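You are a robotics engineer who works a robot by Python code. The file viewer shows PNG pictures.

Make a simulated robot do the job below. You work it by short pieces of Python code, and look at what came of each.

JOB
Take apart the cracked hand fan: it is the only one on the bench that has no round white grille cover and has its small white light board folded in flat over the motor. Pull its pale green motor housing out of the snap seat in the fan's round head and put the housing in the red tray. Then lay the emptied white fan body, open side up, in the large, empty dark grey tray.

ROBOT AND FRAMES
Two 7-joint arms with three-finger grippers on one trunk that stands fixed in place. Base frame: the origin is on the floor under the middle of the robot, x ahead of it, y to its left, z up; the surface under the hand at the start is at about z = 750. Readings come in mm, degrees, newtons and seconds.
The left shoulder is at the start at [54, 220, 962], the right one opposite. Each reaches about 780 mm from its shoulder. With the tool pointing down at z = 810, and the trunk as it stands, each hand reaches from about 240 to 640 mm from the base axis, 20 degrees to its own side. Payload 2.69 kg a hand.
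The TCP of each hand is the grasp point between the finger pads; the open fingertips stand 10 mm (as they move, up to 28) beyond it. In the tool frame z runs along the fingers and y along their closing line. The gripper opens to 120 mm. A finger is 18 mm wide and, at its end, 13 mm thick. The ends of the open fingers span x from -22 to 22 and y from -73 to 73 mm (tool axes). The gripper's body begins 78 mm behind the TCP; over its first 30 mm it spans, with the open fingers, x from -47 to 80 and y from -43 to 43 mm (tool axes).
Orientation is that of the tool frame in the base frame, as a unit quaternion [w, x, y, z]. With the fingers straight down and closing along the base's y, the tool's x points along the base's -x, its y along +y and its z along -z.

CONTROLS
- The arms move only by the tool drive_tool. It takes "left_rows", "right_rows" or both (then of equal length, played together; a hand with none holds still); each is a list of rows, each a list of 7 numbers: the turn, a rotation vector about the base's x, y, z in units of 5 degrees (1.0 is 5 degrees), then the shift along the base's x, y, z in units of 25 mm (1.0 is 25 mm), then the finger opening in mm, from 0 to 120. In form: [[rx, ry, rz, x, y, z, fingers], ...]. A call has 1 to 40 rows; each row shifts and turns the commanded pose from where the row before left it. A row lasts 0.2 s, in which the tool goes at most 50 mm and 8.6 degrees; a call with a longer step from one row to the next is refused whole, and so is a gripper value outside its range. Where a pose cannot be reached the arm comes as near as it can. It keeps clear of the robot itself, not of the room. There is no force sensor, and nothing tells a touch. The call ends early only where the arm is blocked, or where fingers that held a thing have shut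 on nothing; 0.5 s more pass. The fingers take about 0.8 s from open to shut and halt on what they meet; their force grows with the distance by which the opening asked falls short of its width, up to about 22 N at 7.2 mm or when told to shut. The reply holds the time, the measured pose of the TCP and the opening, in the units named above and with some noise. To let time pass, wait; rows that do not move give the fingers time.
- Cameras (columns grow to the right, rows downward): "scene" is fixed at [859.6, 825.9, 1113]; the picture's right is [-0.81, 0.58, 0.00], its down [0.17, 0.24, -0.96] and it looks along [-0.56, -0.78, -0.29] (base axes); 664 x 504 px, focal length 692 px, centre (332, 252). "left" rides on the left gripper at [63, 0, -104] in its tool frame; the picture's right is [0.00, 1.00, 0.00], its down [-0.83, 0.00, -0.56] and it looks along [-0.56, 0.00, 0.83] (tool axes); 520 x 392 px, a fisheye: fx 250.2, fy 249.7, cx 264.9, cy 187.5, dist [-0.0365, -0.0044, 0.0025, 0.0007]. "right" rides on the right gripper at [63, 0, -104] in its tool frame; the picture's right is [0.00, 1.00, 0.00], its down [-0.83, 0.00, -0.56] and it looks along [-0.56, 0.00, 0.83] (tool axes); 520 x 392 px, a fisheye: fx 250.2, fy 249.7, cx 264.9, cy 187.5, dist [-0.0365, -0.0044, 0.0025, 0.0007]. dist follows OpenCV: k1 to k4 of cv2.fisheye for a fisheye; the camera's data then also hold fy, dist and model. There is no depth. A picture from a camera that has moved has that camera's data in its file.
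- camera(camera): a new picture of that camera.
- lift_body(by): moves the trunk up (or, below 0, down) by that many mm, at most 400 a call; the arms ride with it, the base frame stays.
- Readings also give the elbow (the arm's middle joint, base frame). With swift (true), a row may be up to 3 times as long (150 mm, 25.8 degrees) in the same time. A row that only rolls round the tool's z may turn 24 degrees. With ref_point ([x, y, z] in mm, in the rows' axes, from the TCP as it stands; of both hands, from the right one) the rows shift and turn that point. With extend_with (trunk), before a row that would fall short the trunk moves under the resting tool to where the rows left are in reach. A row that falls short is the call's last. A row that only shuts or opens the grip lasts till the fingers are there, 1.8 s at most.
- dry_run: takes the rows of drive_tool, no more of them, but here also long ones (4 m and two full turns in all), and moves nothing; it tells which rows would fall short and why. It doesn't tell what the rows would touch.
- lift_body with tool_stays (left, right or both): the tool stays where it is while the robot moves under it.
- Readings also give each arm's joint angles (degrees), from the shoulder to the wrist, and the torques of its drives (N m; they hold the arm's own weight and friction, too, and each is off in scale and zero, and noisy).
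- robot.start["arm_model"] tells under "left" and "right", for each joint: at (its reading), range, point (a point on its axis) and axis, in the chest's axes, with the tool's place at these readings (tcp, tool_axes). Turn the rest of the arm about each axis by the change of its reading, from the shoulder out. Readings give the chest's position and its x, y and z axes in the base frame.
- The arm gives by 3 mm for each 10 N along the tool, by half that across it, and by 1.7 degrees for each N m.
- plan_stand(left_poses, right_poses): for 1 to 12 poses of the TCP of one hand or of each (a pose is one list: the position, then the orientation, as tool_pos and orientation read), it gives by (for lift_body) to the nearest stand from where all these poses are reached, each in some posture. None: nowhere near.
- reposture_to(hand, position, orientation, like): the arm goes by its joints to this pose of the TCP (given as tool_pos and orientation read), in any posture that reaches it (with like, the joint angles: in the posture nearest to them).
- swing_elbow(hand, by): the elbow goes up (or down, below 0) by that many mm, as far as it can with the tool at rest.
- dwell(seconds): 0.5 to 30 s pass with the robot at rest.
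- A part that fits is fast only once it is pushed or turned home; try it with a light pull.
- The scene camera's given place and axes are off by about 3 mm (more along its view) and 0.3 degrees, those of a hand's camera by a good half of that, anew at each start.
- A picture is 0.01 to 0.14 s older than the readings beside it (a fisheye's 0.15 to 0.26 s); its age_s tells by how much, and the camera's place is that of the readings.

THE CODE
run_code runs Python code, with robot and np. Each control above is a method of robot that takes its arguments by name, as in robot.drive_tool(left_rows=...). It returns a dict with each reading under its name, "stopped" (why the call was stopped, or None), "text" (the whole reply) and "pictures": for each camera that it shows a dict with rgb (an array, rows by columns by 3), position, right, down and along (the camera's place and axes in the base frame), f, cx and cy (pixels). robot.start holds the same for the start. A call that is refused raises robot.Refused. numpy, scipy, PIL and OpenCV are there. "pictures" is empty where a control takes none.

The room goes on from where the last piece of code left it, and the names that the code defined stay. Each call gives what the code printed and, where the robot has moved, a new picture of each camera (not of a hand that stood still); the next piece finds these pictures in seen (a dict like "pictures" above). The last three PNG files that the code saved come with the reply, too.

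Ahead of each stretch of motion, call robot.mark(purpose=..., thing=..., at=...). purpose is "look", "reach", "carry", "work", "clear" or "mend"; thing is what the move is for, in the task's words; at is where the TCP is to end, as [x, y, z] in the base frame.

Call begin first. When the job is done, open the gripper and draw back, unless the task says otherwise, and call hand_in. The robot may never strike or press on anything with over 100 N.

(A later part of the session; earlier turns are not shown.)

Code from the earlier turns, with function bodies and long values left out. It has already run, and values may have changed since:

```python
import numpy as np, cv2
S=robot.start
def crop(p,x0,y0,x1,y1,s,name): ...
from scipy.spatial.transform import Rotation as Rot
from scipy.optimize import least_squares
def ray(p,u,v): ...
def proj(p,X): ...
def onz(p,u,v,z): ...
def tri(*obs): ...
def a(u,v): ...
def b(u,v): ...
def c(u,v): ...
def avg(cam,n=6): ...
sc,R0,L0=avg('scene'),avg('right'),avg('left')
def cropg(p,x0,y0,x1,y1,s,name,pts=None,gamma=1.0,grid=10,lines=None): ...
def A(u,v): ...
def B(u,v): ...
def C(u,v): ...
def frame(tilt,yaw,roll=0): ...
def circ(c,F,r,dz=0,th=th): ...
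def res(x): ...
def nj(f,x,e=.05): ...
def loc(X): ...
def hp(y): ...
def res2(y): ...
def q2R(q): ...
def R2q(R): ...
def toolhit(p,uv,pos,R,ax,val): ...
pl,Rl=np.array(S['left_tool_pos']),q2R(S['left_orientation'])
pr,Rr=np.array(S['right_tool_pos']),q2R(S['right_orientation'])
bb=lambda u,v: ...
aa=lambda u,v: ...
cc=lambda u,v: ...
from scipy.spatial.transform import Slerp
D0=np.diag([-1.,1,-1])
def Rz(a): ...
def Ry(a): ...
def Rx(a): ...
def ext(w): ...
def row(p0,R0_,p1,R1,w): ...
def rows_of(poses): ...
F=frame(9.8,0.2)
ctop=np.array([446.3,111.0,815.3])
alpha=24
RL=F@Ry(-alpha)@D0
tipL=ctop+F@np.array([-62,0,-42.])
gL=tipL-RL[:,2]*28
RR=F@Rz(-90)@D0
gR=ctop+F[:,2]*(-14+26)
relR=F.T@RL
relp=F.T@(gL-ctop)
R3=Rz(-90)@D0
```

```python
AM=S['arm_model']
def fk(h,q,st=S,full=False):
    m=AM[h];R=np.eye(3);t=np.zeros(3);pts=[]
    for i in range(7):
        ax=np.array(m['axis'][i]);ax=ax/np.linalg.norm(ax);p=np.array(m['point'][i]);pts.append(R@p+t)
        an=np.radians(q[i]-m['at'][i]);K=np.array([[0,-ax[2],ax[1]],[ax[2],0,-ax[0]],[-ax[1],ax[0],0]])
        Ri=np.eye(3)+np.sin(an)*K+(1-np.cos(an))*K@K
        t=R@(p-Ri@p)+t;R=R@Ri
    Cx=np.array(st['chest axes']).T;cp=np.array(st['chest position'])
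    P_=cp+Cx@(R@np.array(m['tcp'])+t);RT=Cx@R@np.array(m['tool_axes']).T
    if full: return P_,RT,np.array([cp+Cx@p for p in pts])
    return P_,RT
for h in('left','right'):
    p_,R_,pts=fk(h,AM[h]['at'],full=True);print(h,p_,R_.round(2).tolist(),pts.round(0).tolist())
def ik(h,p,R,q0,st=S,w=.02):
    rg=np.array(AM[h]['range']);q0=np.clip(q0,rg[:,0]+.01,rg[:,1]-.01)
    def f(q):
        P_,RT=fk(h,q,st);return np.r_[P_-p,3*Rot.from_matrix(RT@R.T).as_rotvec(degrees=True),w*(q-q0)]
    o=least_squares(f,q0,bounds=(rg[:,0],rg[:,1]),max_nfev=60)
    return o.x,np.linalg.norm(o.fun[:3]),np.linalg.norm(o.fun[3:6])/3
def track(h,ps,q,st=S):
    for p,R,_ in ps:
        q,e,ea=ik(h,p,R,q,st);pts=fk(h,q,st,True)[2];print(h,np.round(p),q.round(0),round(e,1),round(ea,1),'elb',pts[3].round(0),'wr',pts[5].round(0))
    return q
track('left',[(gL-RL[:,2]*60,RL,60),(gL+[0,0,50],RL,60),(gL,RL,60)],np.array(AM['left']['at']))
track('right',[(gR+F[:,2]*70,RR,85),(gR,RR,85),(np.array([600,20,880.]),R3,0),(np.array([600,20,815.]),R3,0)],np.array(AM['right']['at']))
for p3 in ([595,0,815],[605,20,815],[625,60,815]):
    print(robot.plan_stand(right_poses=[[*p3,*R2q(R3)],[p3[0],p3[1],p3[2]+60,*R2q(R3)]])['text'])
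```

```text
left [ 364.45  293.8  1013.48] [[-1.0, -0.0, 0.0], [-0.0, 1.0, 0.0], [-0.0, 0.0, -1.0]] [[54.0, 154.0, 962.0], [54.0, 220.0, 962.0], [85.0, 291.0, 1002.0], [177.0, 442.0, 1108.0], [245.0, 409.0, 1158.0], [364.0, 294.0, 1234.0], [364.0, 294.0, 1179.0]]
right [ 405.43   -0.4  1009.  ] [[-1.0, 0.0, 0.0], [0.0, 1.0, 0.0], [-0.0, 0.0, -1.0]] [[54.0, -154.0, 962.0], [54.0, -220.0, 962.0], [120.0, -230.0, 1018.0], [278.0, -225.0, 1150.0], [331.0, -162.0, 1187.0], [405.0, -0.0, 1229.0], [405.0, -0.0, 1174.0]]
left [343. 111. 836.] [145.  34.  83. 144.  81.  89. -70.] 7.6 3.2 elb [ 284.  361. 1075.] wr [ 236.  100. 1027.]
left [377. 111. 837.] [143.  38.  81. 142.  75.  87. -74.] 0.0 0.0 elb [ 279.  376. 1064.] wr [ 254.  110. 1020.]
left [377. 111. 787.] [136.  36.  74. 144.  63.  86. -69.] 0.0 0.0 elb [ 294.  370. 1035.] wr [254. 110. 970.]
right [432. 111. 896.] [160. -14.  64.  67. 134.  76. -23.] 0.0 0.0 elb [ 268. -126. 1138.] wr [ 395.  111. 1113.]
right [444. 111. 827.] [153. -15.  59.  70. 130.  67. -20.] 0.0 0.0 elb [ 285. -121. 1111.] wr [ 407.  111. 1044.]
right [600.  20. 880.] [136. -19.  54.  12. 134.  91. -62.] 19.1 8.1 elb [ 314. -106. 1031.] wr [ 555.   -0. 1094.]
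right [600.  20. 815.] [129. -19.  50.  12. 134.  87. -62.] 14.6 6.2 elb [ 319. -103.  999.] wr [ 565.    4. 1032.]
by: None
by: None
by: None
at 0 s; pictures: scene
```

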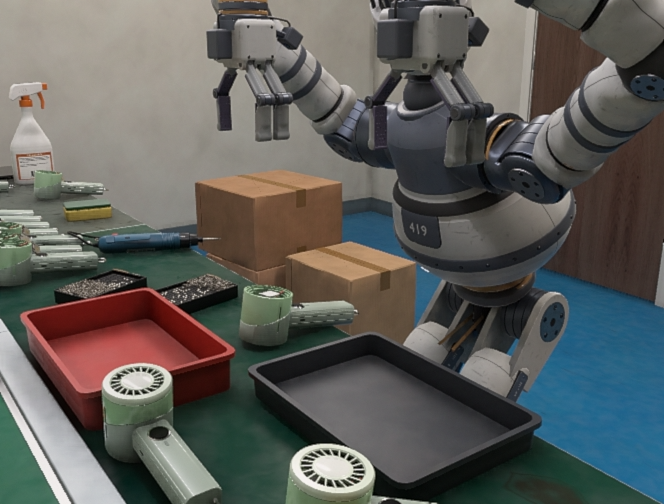

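```python
from scipy.spatial import cKDTree
def box(x0,x1,y0,y1,z0,z1,s=4):
    g=np.stack(np.meshgrid(*[np.linspace(a_,b_,max(2,int(abs(b_-a_)/s)+1)) for a_,b_ in((x0,x1),(y0,y1),(z0,z1))],indexing='ij'),-1)
    m=np.zeros(g.shape[:3],bool);m[[0,-1]]=1;m[:,[0,-1]]=1;m[:,:,[0,-1]]=1;return g[m]
def grip_pts(w):
    e=ext(w);o=[box(-31,31,-43,43,-135,-78),box(-47,-30,-17,17,-122,-86),box(45,80,-14,14,-127,-96),box(-45,45,-45,45,-270,-135,8)]
    for sg,xs in((-1,(-10,10)),(1,(-23,23))):
        o.append(box(xs[0]+1,xs[1]-1,sg*w/2,sg*(w/2+13),e-46,e,2));o.append(box(*xs,sg*w/2,sg*(w/2+17),e-60,e-44,3))
        for t in np.linspace(0,1,8):
            y=25+(w/2+9-25)*t;z=-83+(e-52+83)*t;o.append(box(*xs,sg*(y-8),sg*(y+8),z-4,z+4))
    return np.vstack(o)
def gap(a_,b_):
    return cKDTree(grip_pts(a_[2])@a_[1].T+a_[0]).query(grip_pts(b_[2])@b_[1].T+b_[0])[0].min()
def plan(ctop,F,alpha=20,tx=-57,tz=-42.5,yawR=-65,lean=24,depth=13):
    RL=F@Ry(-alpha)@D0;tipL=ctop+F@np.array([tx,0,tz]);gL=tipL-RL[:,2]*28
    RR=F@Rz(yawR)@Ry(lean)@D0
    mid=ctop-F[:,2]*depth/2; tipR=mid+RR[:,2]*depth/2/np.cos(np.radians(lean)); gR=tipR-RR[:,2]*ext(62)
    return gL,RL,gR,RR,tipL,tipR
gL,RL,gR,RR,tipL,tipR=plan(ctop,F)
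print(gL,tipL+22*RL[:,0],gR,RR[:,2],'gap',gap((gL,RL,36),(gR,RR,82)),gap((gL+F[:,2]*45,RL,66),(gR+F[:,2]*55,RR,84)),gap((gL,RL,36),(gR+F[:,2]*60,RR,62)))
relR=F.T@RL; relp=F.T@(gL-ctop); hR=F.T@RR; hp_=F.T@(gR-ctop)
for yaw in (90,):
    F2=frame(6.3,yaw); c2=np.array([456,352,817.])+Rz(yaw)@np.array([55,0,0])
    R2=F2@relR;p2=c2+F2@relp
    ps=[(pl,Rl,120),(gL+F[:,2]*45,RL,60),(gL,RL,60),(gL+[0,0,60],RL,60),(p2+[0,0,60],R2,60),(p2,R2,60),(p2+[0,0,100],R2,60)]
    print(robot.dry_run(left_rows=rows_of(ps))['text']);track('left',ps[1:],np.array(AM['left']['at']))
for yw,c3 in ((-60,[615,30,808.]),(-85,[622,45,808.]),(-85,[625,70,808.])):
    F3=Rz(yw);R3=F3@hR;p3=np.array(c3)+F3@hp_
    ps=[(pr,Rr,120),(gR+F[:,2]*55,RR,85),(gR,RR,85),(gR+F[:,2]*65,RR,85),(p3+[0,0,65],R3,85),(p3,R3,85),(p3-R3[:,2]*90,R3,85)]
    print(yw,c3,robot.dry_run(right_rows=rows_of(ps))['text']);track('right',ps[1:],np.array(AM['right']['at']))
```

```text
[383.45 110.78 788.02] [378.28 110.76 752.78] [447.7  103.95 826.69] [-0.02  0.37 -0.93] gap 7.924784787809904 14.381874042539653 12.9422486608839
every row is in reach
left [376. 111. 832.] [145.  38.  79. 140.  79.  84. -77.] 0.0 0.0 elb [ 276.  377. 1070.] wr [ 266.  110. 1024.]
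left [383. 111. 788.] [139.  37.  74. 140.  69.  82. -74.] 0.0 0.0 elb [ 290.  372. 1044.] wr [274. 110. 979.]
left [383. 111. 848.] [146.  38.  81. 137.  82.  84. -80.] 0.0 0.0 elb [ 272.  378. 1075.] wr [ 274.  110. 1039.]
left [456. 343. 854.] [145.  48.  70.  97.  89. 107. -47.] 0.0 0.0 elb [ 249.  419. 1051.] wr [ 456.  245. 1051.]
left [456. 343. 794.] [139.  49.  67. 100.  85. 100. -43.] 0.0 0.0 elb [ 255.  422. 1027.] wr [456. 245. 991.]
left [456. 343. 894.] [148.  47.  71.  94.  91. 111. -50.] 0.0 0.0 elb [ 246.  414. 1066.] wr [ 456.  245. 1091.]
-60 [615, 30, 808.0] every row is in reach
right [438. 104. 881.] [148.   4.  72.  77. 134.  64. -54.] 0.0 0.0 elb [ 310. -213. 1102.] wr [ 442.   23. 1086.]
right [448. 104. 827.] [143.   3.  68.  78. 131.  58. -55.] 0.0 0.0 elb [ 322. -211. 1077.] wr [ 451.   23. 1032.]
right [437. 104. 891.] [149.   4.  72.  76. 135.  65. -54.] 0.0 0.0 elb [ 308. -213. 1106.] wr [ 440.   23. 1096.]
right [611.  24. 884.] [140.  -2.  61.  38. 135.  69. -22.] 0.0 0.0 elb [ 326. -185. 1062.] wr [ 559.  -50. 1085.]
right [611.  24. 819.] [136.   1.  59.  47. 133.  59. -19.] 0.0 0.0 elb [ 335. -199. 1041.] wr [ 559.  -50. 1020.]
right [590.  -6. 901.] [147.   7.  61.  55. 135.  66. -17.] 0.0 0.0 elb [ 315. -233. 1092.] wr [ 538.  -80. 1103.]
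-85 [622, 45, 808.0] every row is in reach
right [438. 104. 881.] [148.   4.  72.  77. 134.  64. -54.] 0.0 0.0 elb [ 310. -213. 1102.] wr [ 442.   23. 1086.]
right [448. 104. 827.] [143.   3.  68.  78. 131.  58. -55.] 0.0 0.0 elb [ 322. -211. 1077.] wr [ 451.   23. 1032.]
right [437. 104. 891.] [149.   4.  72.  76. 135.  65. -54.] 0.0 0.0 elb [ 308. -213. 1106.] wr [ 440.   23. 1096.]
right [615.  41. 884.] [145.  -8.  53.  41. 134.  64.  10.] 0.0 0.0 elb [ 315. -157. 1077.] wr [ 538.   -4. 1085.]
right [615.  41. 819.] [141.  -7.  50.  49. 131.  54.  14.] 0.0 0.0 elb [ 325. -166. 1058.] wr [ 538.   -4. 1020.]
right [584.  23. 901.] [153.  -0.  52.  60. 133.  59.  16.] 0.0 0.0 elb [ 300. -196. 1118.] wr [ 506.  -22. 1103.]
-85 [625, 70, 808.0] every row is in reach
right [438. 104. 881.] [148.   4.  72.  77. 134.  64. -54.] 0.0 0.0 elb [ 310. -213. 1102.] wr [ 442.   23. 1086.]
right [448. 104. 827.] [143.   3.  68.  78. 131.  58. -55.] 0.0 0.0 elb [ 322. -211. 1077.] wr [ 451.   23. 1032.]
right [437. 104. 891.] [149.   4.  72.  76. 135.  65. -54.] 0.0 0.0 elb [ 308. -213. 1106.] wr [ 440.   23. 1096.]
right [618.  66. 884.] [140. -15.  56.  28. 131.  69.   7.] 0.0 0.0 elb [ 315. -123. 1052.] wr [ 541.   21. 1085.]
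right [618.  66. 819.] [137. -12.  53.  39. 128.  58.  13.] 0.0 0.0 elb [ 324. -140. 1038.] wr [ 541.   21. 1020.]
right [587.  48. 901.] [150.  -4.  56.  53. 130.  62.  17.] 0.0 0.0 elb [ 305. -175. 1104.] wr [ 509.    3. 1103.]
at 0 s; pictures: scene
```

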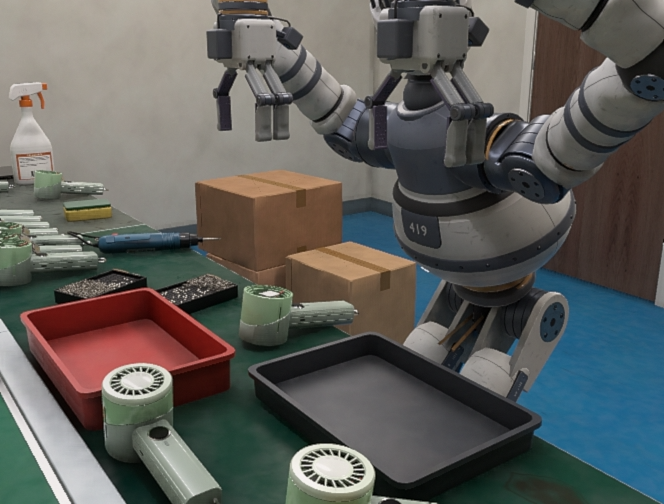

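```python
gL,RL,gR,RR,tipL,tipR=plan(ctop,F,alpha=21,tx=-61,tz=-41.8)
print(gL,tipL+22*RL[:,0],gap((gL,RL,36),(gR,RR,80)),gap((gL,RL,36),(gR,RR,62)))
def ease(n):
    t=np.arange(1,n+1)/n; return .5*(t)+.5*(1-np.cos(np.pi*t))/2
def seg(a_,b_,n,e=ease):
    sl=Slerp([0,1],Rot.from_matrix([a_[1],b_[1]]))
    return [(a_[0]+(b_[0]-a_[0])*s,sl(min(s,1)).as_matrix(),a_[2]+(b_[2]-a_[2])*s) for s in e(n)]
L_0=(pl,Rl,120);R_0=(pr,Rr,120)
L_1=(gL+F[:,2]*45,RL,62);R_1=(gR+F[:,2]*60+np.array([8,-12,0]),RR,80)
PL=[L_0]+seg(L_0,L_1,13);PR=[R_0]+seg(R_0,R_1,13)
print([round(gap(a_,b_)) for a_,b_ in zip(PL,PR)])
rl,rr=rows_of(PL),rows_of(PR)
print([np.linalg.norm(np.array(r_)[:,:3],axis=1).max()*5 for r_ in(rl,rr)],[np.linalg.norm(np.array(r_)[:,3:6],axis=1).max()*25 for r_ in(rl,rr)])
print(robot.dry_run(left_rows=rows_of(PL+[(gL,RL,62),(gL,RL,36),(gL,RL,36)]),right_rows=rows_of(PR+[R_1,(gR,RR,80),(gR+F[:,2]*65,RR,62)]))['text'])
```

```text
[378.97 110.76 787.78] [374.41 110.75 752.46] 12.605018158401661 19.78592582586609
[141, 130, 118, 104, 92, 79, 71, 63, 40, 31, 32, 22, 21, 24]
[np.float64(3.040891669107697), np.float64(6.533814012560515)] [np.float64(25.457986780313817), np.float64(15.7049128972161)]
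every row is in reach
at 0 s; pictures: scene
```

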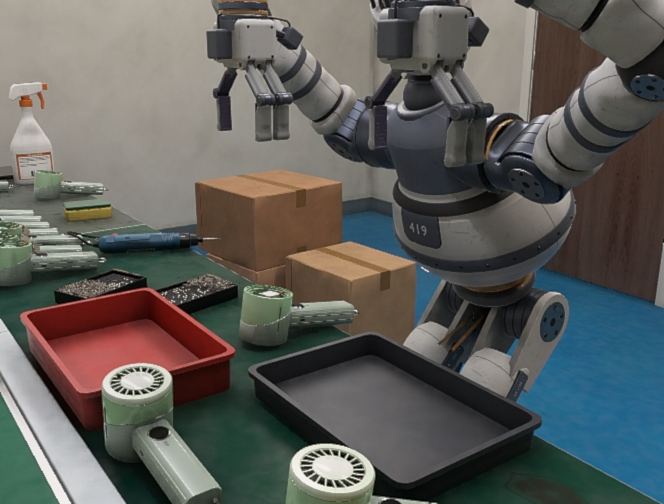

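```python
robot.mark(purpose="reach",thing="cracked hand fan: handle (left hand) and motor housing (right hand)",at=[float(v) for v in gL])
r=robot.drive_tool(left_rows=rl,right_rows=rr);print(r['text'])
cL,cR=PL[-1],PR[-1];print(cL[0],cR[0])
s1,R1,L1=avg('scene',4),avg('right',4),avg('left',4)
def fanpts(c,F,r=31.2,hw=18):
    t=np.linspace(0,2*np.pi,90)
    seam=circ(c,F,r,0,t)+np.outer(-27.5-11.5*np.cos(t),F[:,2])
    xs=np.arange(-140,-28,3.)
    h=[c+F@np.array([x_,y_,-34.5]) for x_ in xs for y_ in(-hw,hw)]
    return np.vstack([circ(c,F,r,0,t),circ(c,F,r,-61,t),seam,h,circ(c+F@np.array([-46,0,0]),F,8,-20,t[::4])])
fp=fanpts(ctop,F)
cropg(s1,180,100,440,380,4,'a.png',gamma=.8,grid=20)
cropg(R1,130,40,400,300,4,'b.png',pts=fp,gamma=.8,grid=20)
cropg(L1,130,0,400,300,4,'c.png',pts=fp,gamma=.8,grid=20)
```

```text
time_s: 3.0
left_tool_pos: [370.3, 110.2, 831.6]
left_orientation: [0.265, -0.003, 0.964, 0.001]
left_width: 61.6
left_joint angles: [146.1, 36.9, 77.7, 141.7, 78.3, 83.2, -74.1]
left_joint torques: [8.62, -0.81, 5.54, -1.82, -0.76, 0.1, -0.01]
left_elbow: [277.1, 372.0, 1078.0]
right_tool_pos: [445.7, 92.0, 887.2]
right_orientation: [-0.104, 0.513, 0.838, 0.155]
right_width: 80.0
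right_joint angles: [146.3, 5.8, 74.2, 76.0, 131.4, 67.2, -54.6]
right_joint torques: [13.06, 2.89, 5.75, -2.49, 0.25, -0.51, -0.11]
right_elbow: [314.0, -220.4, 1097.1]
left joints allow a turn about the tool's z of: [100.0, -250.0]
right joints allow a turn about the tool's z of: [240.0, -120.0]
trunk travel left (down, up): [-334.0, 104.0]
chest position: [36.0, -0.4, 973.1]
chest axes: [[0.8871, 0.0, -0.4616], [0.0, 1.0, 0.0001], [0.4616, 0.0, 0.8871]]
[371.31 110.74 832.12] [445.48  91.91 885.81]
at 3 s; pictures: scene, right, left, a.png, b.png, c.png
```

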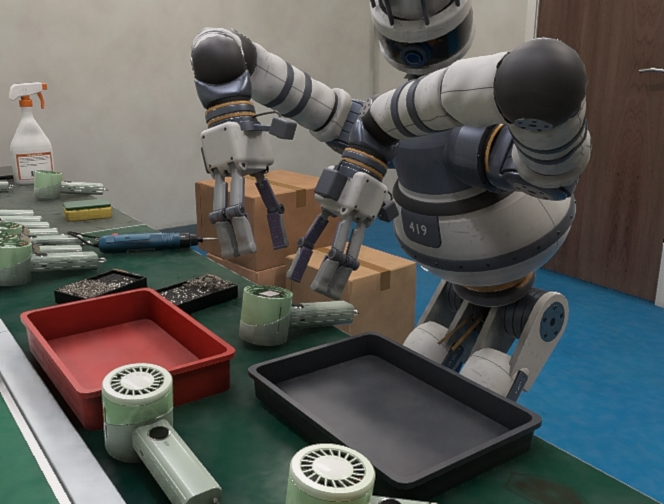

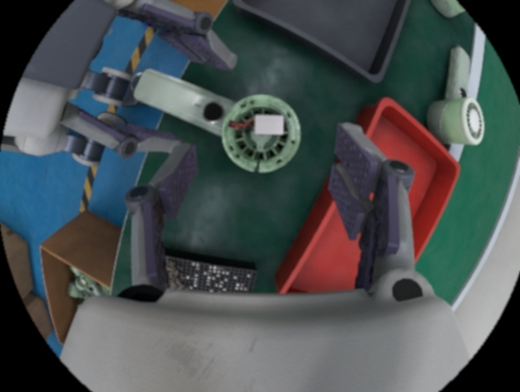

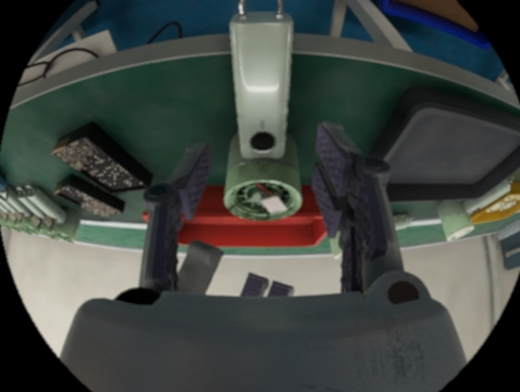

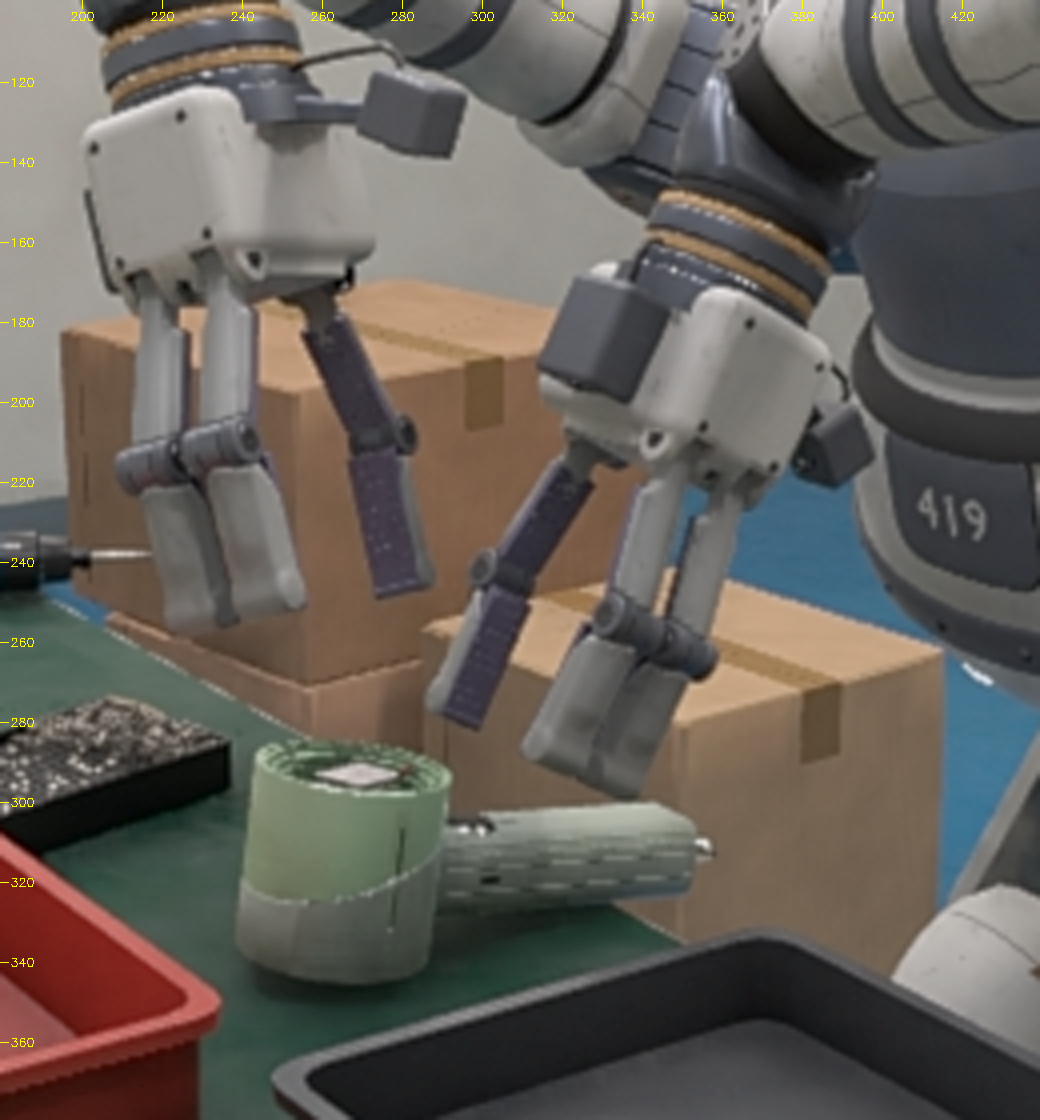

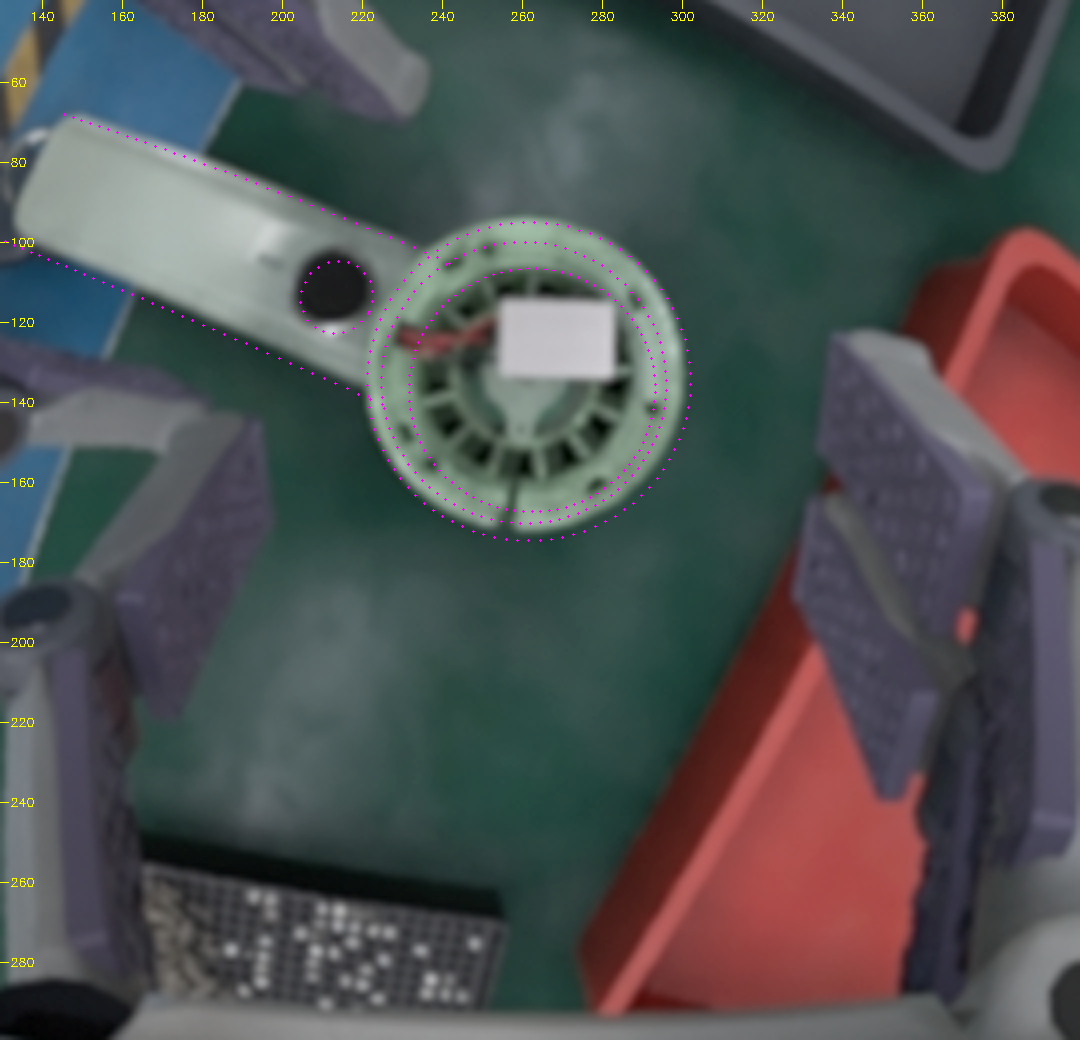

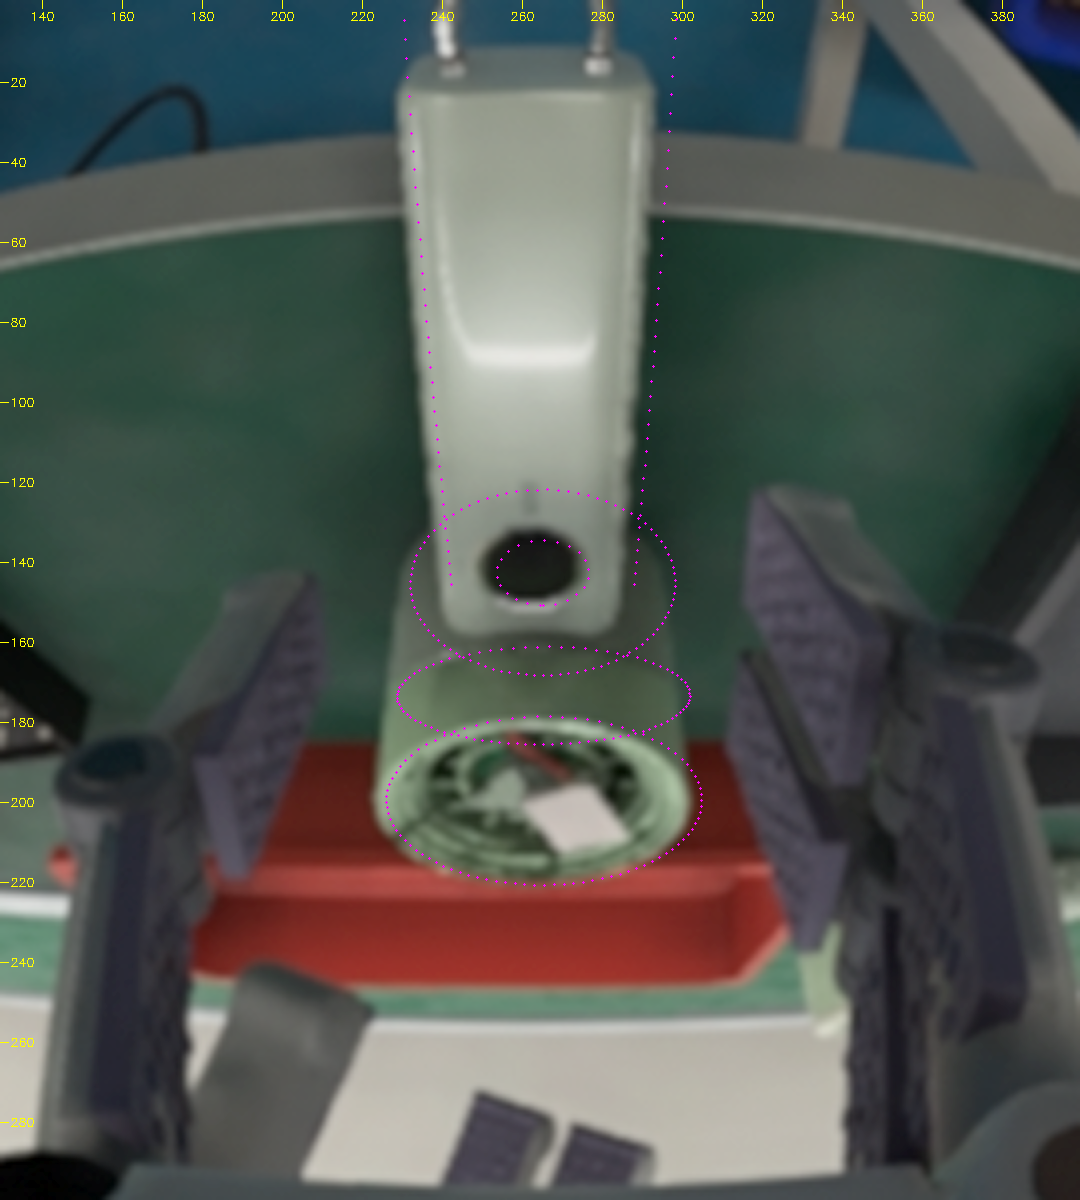

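```python
def pose(r,h): return np.array(r[h+'_tool_pos']),q2R(r[h+'_orientation'])
pl1,Rl1=pose(r,'left');pr1,Rr1=pose(r,'right')
b1=lambda u,v:(130+u/4-.5,40+v/4-.5); c1=lambda u,v:(130+u/4-.5,v/4-.5); a1=lambda u,v:(180+u/4-.5,100+v/4-.5)
print('R pads',ext(80),[toolhit(R1,b1(*u),pr1,Rr1,1,-40) for u in[(260,420),(276,522),(178,720)]],[toolhit(R1,b1(*u),pr1,Rr1,1,40) for u in[(835,333),(818,450),(812,497),(793,595),(880,800)]])
print('L pads',ext(62),[toolhit(L1,c1(*u),pl1,Rl1,1,-32.2) for u in[(315,575),(327,670),(245,878)]],[toolhit(L1,c1(*u),pl1,Rl1,1,29.6) for u in[(755,492),(743,610),(737,655),(727,750),(803,950)]])
print('L single tip tri',tri((s1,*a1(478,728)),(L1,*c1(315,575))),tri((s1,*a1(443,717)),(L1,*c1(327,670))),'model',pl1+Rl1@[9,-31,26],pl1+Rl1@[-9,-31,26])
print('scene offs',np.array(a1(478,728))-proj(s1,pl1+Rl1@[9,-31,26]),np.array(a1(443,717))-proj(s1,pl1+Rl1@[-9,-31,26]),np.array(a1(420,587))-proj(s1,pr1+Rr1@[9,-40,23.3]),np.array(a1(377,597))-proj(s1,pr1+Rr1@[-9,-40,23.3]))
print('button',tri((R1,*b1(332,286)),(L1,*c1(531+10,564))));print('top',tri((R1,*b1(526,374)),(L1,*c1(532+10,803))))
print(loc(tri((R1,*b1(332,286)),(L1,*c1(541,564)))[0]))
# bench edge: line along y seen from two places
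def edge(obs):
    A_=[];b_=[]
    for p,u,v in obs:
        o_,d=ray(p,u,v);n=np.array([-d[2],d[0]]);n/=np.linalg.norm(n);A_.append(n);b_.append(n@o_[[0,2]])
    x_=np.linalg.lstsq(np.array(A_),np.array(b_),rcond=None)[0];return x_,np.array(A_)@x_-b_
print('edge',edge([(L1,*c1(380,212)),(L1,*c1(670,211)),(R1,*b1(225,110)),(R1,*b1(145,255)),(R0,*B(100,285)),(L0,*C(450,235))]))
```

```text
R pads 23.266423711825816 [array([  6.4, -40. ,  22.2]), array([-11.1, -40. ,  23.2]), array([ -7.9, -40. , -26.1])] [array([20.5, 40. , 21.2]), array([ 2.3, 40. , 21.8]), array([-5.2, 40. , 21.3]), array([-23.6,  40. ,  22.8]), array([-19.1,  40. , -27.1])]
L pads 26.258124970780138 [array([  6.7, -32.2,  25. ]), array([ -9.1, -32.2,  25.2]), array([ -7. , -32.2, -25.1])] [array([19.4, 29.6, 23.7]), array([ 0.7, 29.6, 24.8]), array([-7.4, 29.6, 25.9]), array([-24.5,  29.6,  25.8]), array([-16. ,  29.6, -27.6])]
L single tip tri (array([381.2,  77.1, 803.8]), [0.1, 0.1]) (array([395.6,  77.4, 811.3]), [0.7, 0.7]) model [376.05  79.24 804.64] [391.52  79.34 813.84]
scene offs [[-4.  1.]] [[-3.05  2.52]] [[-3.81  1.12]] [[-3.32  0.8 ]]
button (array([402.5, 111.6, 787.1]), [1.0, 1.0])
top (array([445.7, 111.2, 813.7]), [0.6, 0.6])
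[-48.    0.8 -20.3]
edge (array([352.16, 751.41]), array([ 0.07, -0.17, -1.08,  1.01, -0.2 ,  0.35]))
at 3 s; pictures: none, as the robot has not moved
```

```python
robot.mark(purpose="reach",thing="handle of the cracked hand fan",at=[float(v) for v in gL])
PL=[cL]+seg(cL,(gL,RL,50),5)+[(gL,RL,0)]
r=robot.drive_tool(left_rows=rows_of(PL));print(r['text']);cL=PL[-1];print(gL)
s2,R2_,L2=avg('scene',4),avg('right',4),avg('left',4)
cropg(s2,220,230,390,360,7,'a.png',gamma=.75,grid=10)
cropg(R2_,130,40,400,300,4,'b.png',pts=fp,gamma=.8,grid=20)
cropg(L2,130,0,400,300,4,'c.png',pts=fp,gamma=.8,grid=20)
```

```text
time_s: 5.3
left_tool_pos: [376.9, 111.4, 788.7]
left_orientation: [0.265, -0.003, 0.964, 0.001]
left_width: 32.9
left_joint angles: [140.6, 35.8, 71.6, 141.8, 68.0, 81.2, -71.0]
left_joint torques: [8.85, -1.66, 5.45, -1.2, -0.76, 0.23, 0.03]
left_elbow: [288.7, 371.0, 1052.4]
right_tool_pos: [445.6, 92.1, 887.5]
right_orientation: [-0.104, 0.512, 0.838, 0.155]
right_width: 80.0
right_joint angles: [146.3, 5.8, 74.3, 76.1, 131.4, 67.1, -54.6]
right_joint torques: [13.2, 2.48, 5.62, -2.93, 0.32, -0.44, -0.05]
right_elbow: [312.9, -221.1, 1097.3]
left joints allow a turn about the tool's z of: [110.0, -260.0]
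trunk travel left (down, up): [-334.0, 104.0]
chest position: [36.0, -0.4, 973.1]
chest axes: [[0.8871, 0.0, -0.4616], [0.0, 1.0, 0.0], [0.4616, 0.0, 0.8871]]
[378.97 110.76 787.78]
at 5 s; pictures: scene, left, a.png, b.png, c.png
```

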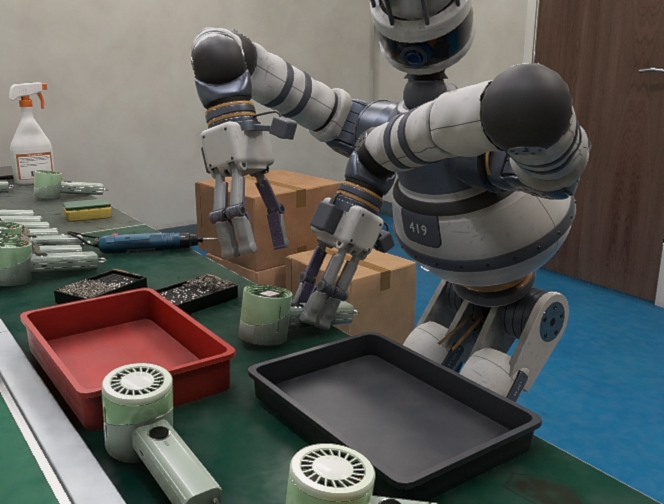

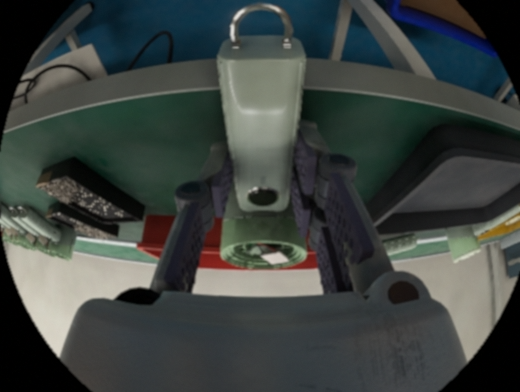

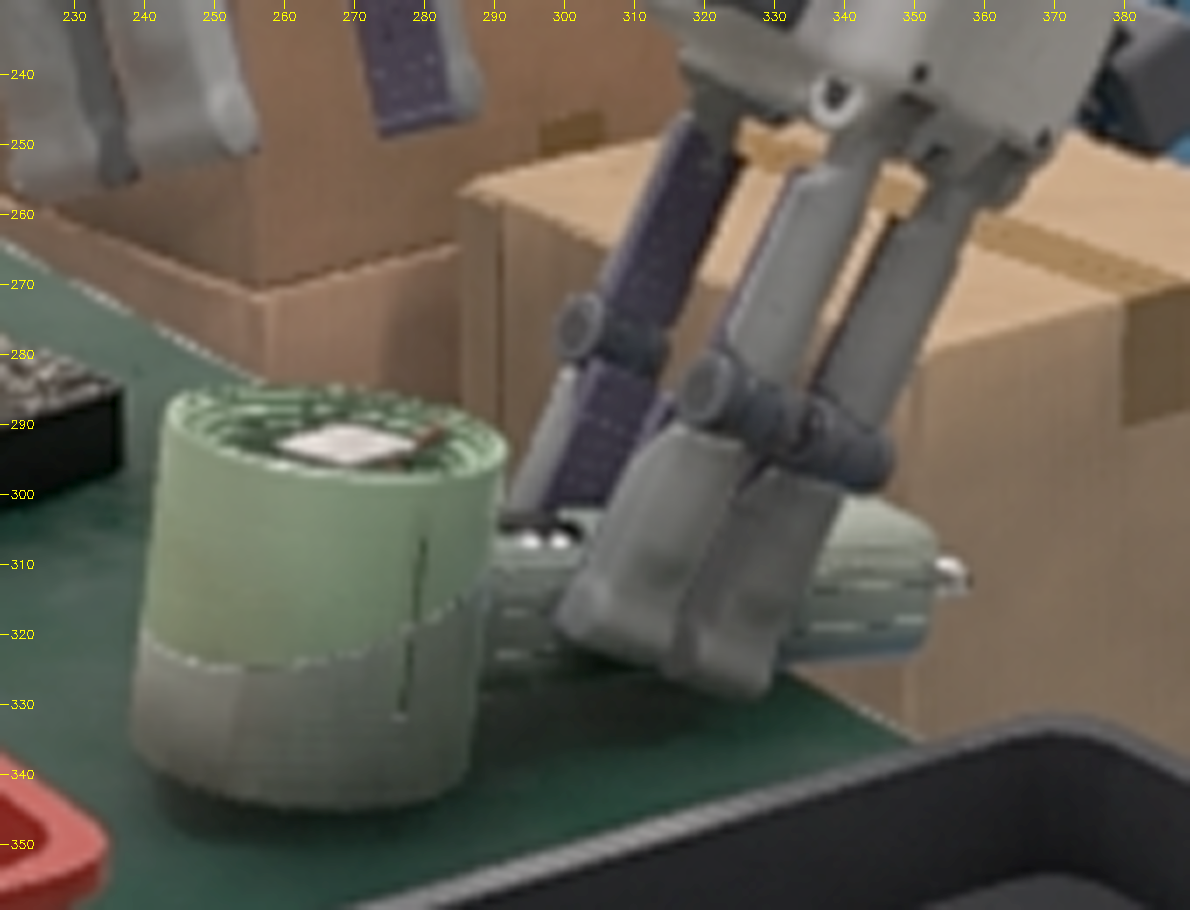

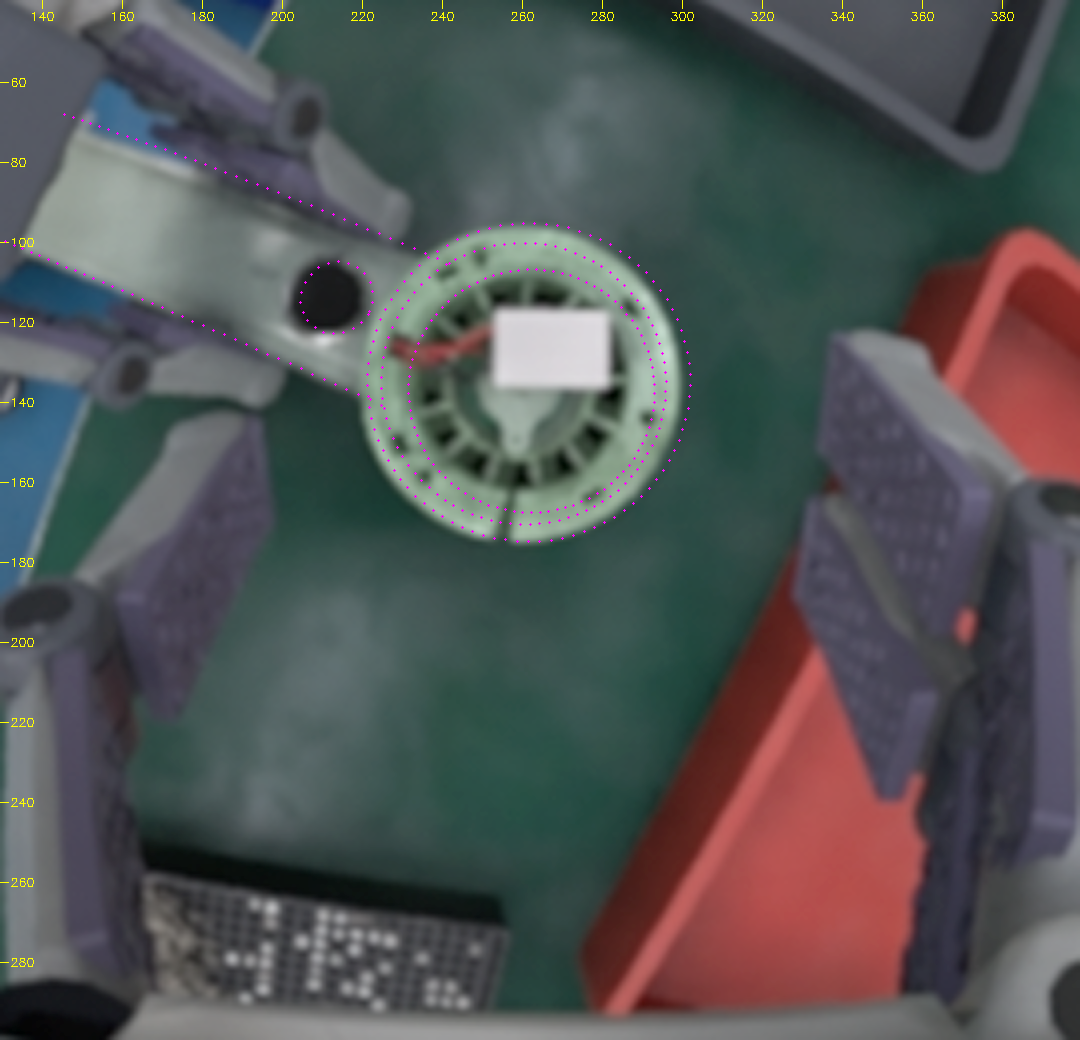

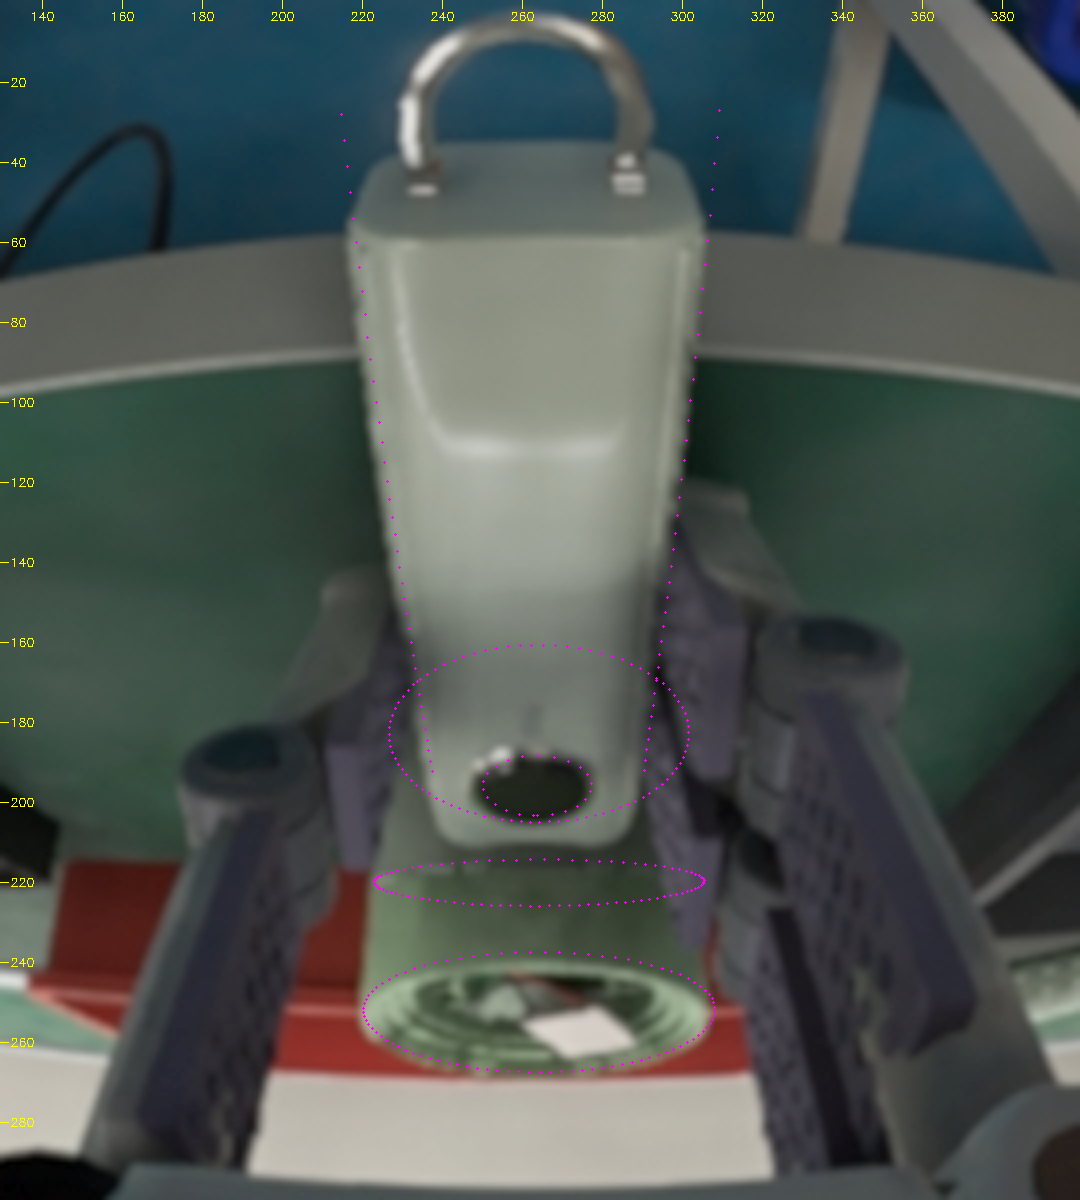

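```python
print(tri((R2_,*b1(521,384)),(L2,*c1(535+10,1018))))
ct2=onz(R2_,*b1(521,384),815.0);print(ct2)
F2=frame(10.0,-0.3)
_,_,gR,RR,_,tipR=plan(ct2,F2,depth=13.5)
pl2,Rl2=pose(r,'left')
PR=[cR]+seg(cR,(gR+F2[:,2]*28,RR,80),3,lambda n:np.array([.25,.6,1]))
PR+=seg(PR[-1],(gR,RR,77),3,lambda n:np.array([.45,.8,1]))
print([round(gap((pl2,Rl2,34),p)) for p in PR],gR)
assert np.linalg.norm(ct2-ctop)<4
robot.mark(purpose="reach",thing="pale green motor housing",at=[float(v) for v in gR])
r=robot.drive_tool(right_rows=rows_of(PR));print(r['text']);cR=PR[-1]
s3,R3_,L3=avg('scene',4),avg('right',4),avg('left',4)
cropg(s3,210,230,380,360,7,'a.png',gamma=.75,grid=10)
cropg(R3_,130,40,400,300,4,'b.png',gamma=.8,grid=20)
cropg(L3,190,160,340,300,7,'c.png',gamma=.6,grid=20)
```

```text
(array([445.4, 110.9, 814.7]), [1.2, 1.2])
[445.39 109.77 815.  ]
[28, 27, 25, 21, 17, 15, 13] [446.73 102.81 825.89]
time_s: 6.9
left_tool_pos: [376.9, 111.4, 788.7]
left_orientation: [0.265, -0.003, 0.964, 0.001]
left_width: 32.9
left_joint angles: [140.9, 35.9, 71.8, 141.9, 68.3, 81.3, -71.1]
left_joint torques: [9.01, -1.32, 5.52, -1.3, -0.89, 0.23, 0.02]
left_elbow: [288.7, 371.0, 1052.4]
right_tool_pos: [446.3, 103.0, 827.7]
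right_orientation: [-0.102, 0.514, 0.837, 0.158]
right_width: 77.2
right_joint angles: [142.5, 4.2, 69.3, 79.5, 128.6, 58.2, -53.1]
right_joint torques: [13.2, 2.87, 5.82, -2.36, 0.24, -0.54, -0.06]
right_elbow: [324.2, -215.4, 1075.0]
right joints allow a turn about the tool's z of: [240.0, -120.0]
trunk travel left (down, up): [-334.0, 104.0]
chest position: [35.8, 0.9, 970.8]
chest axes: [[0.8859, 0.0, -0.4638], [0.0, 1.0, 0.0], [0.4638, 0.0, 0.8859]]
at 7 s; pictures: scene, right, a.png, b.png, c.png
```

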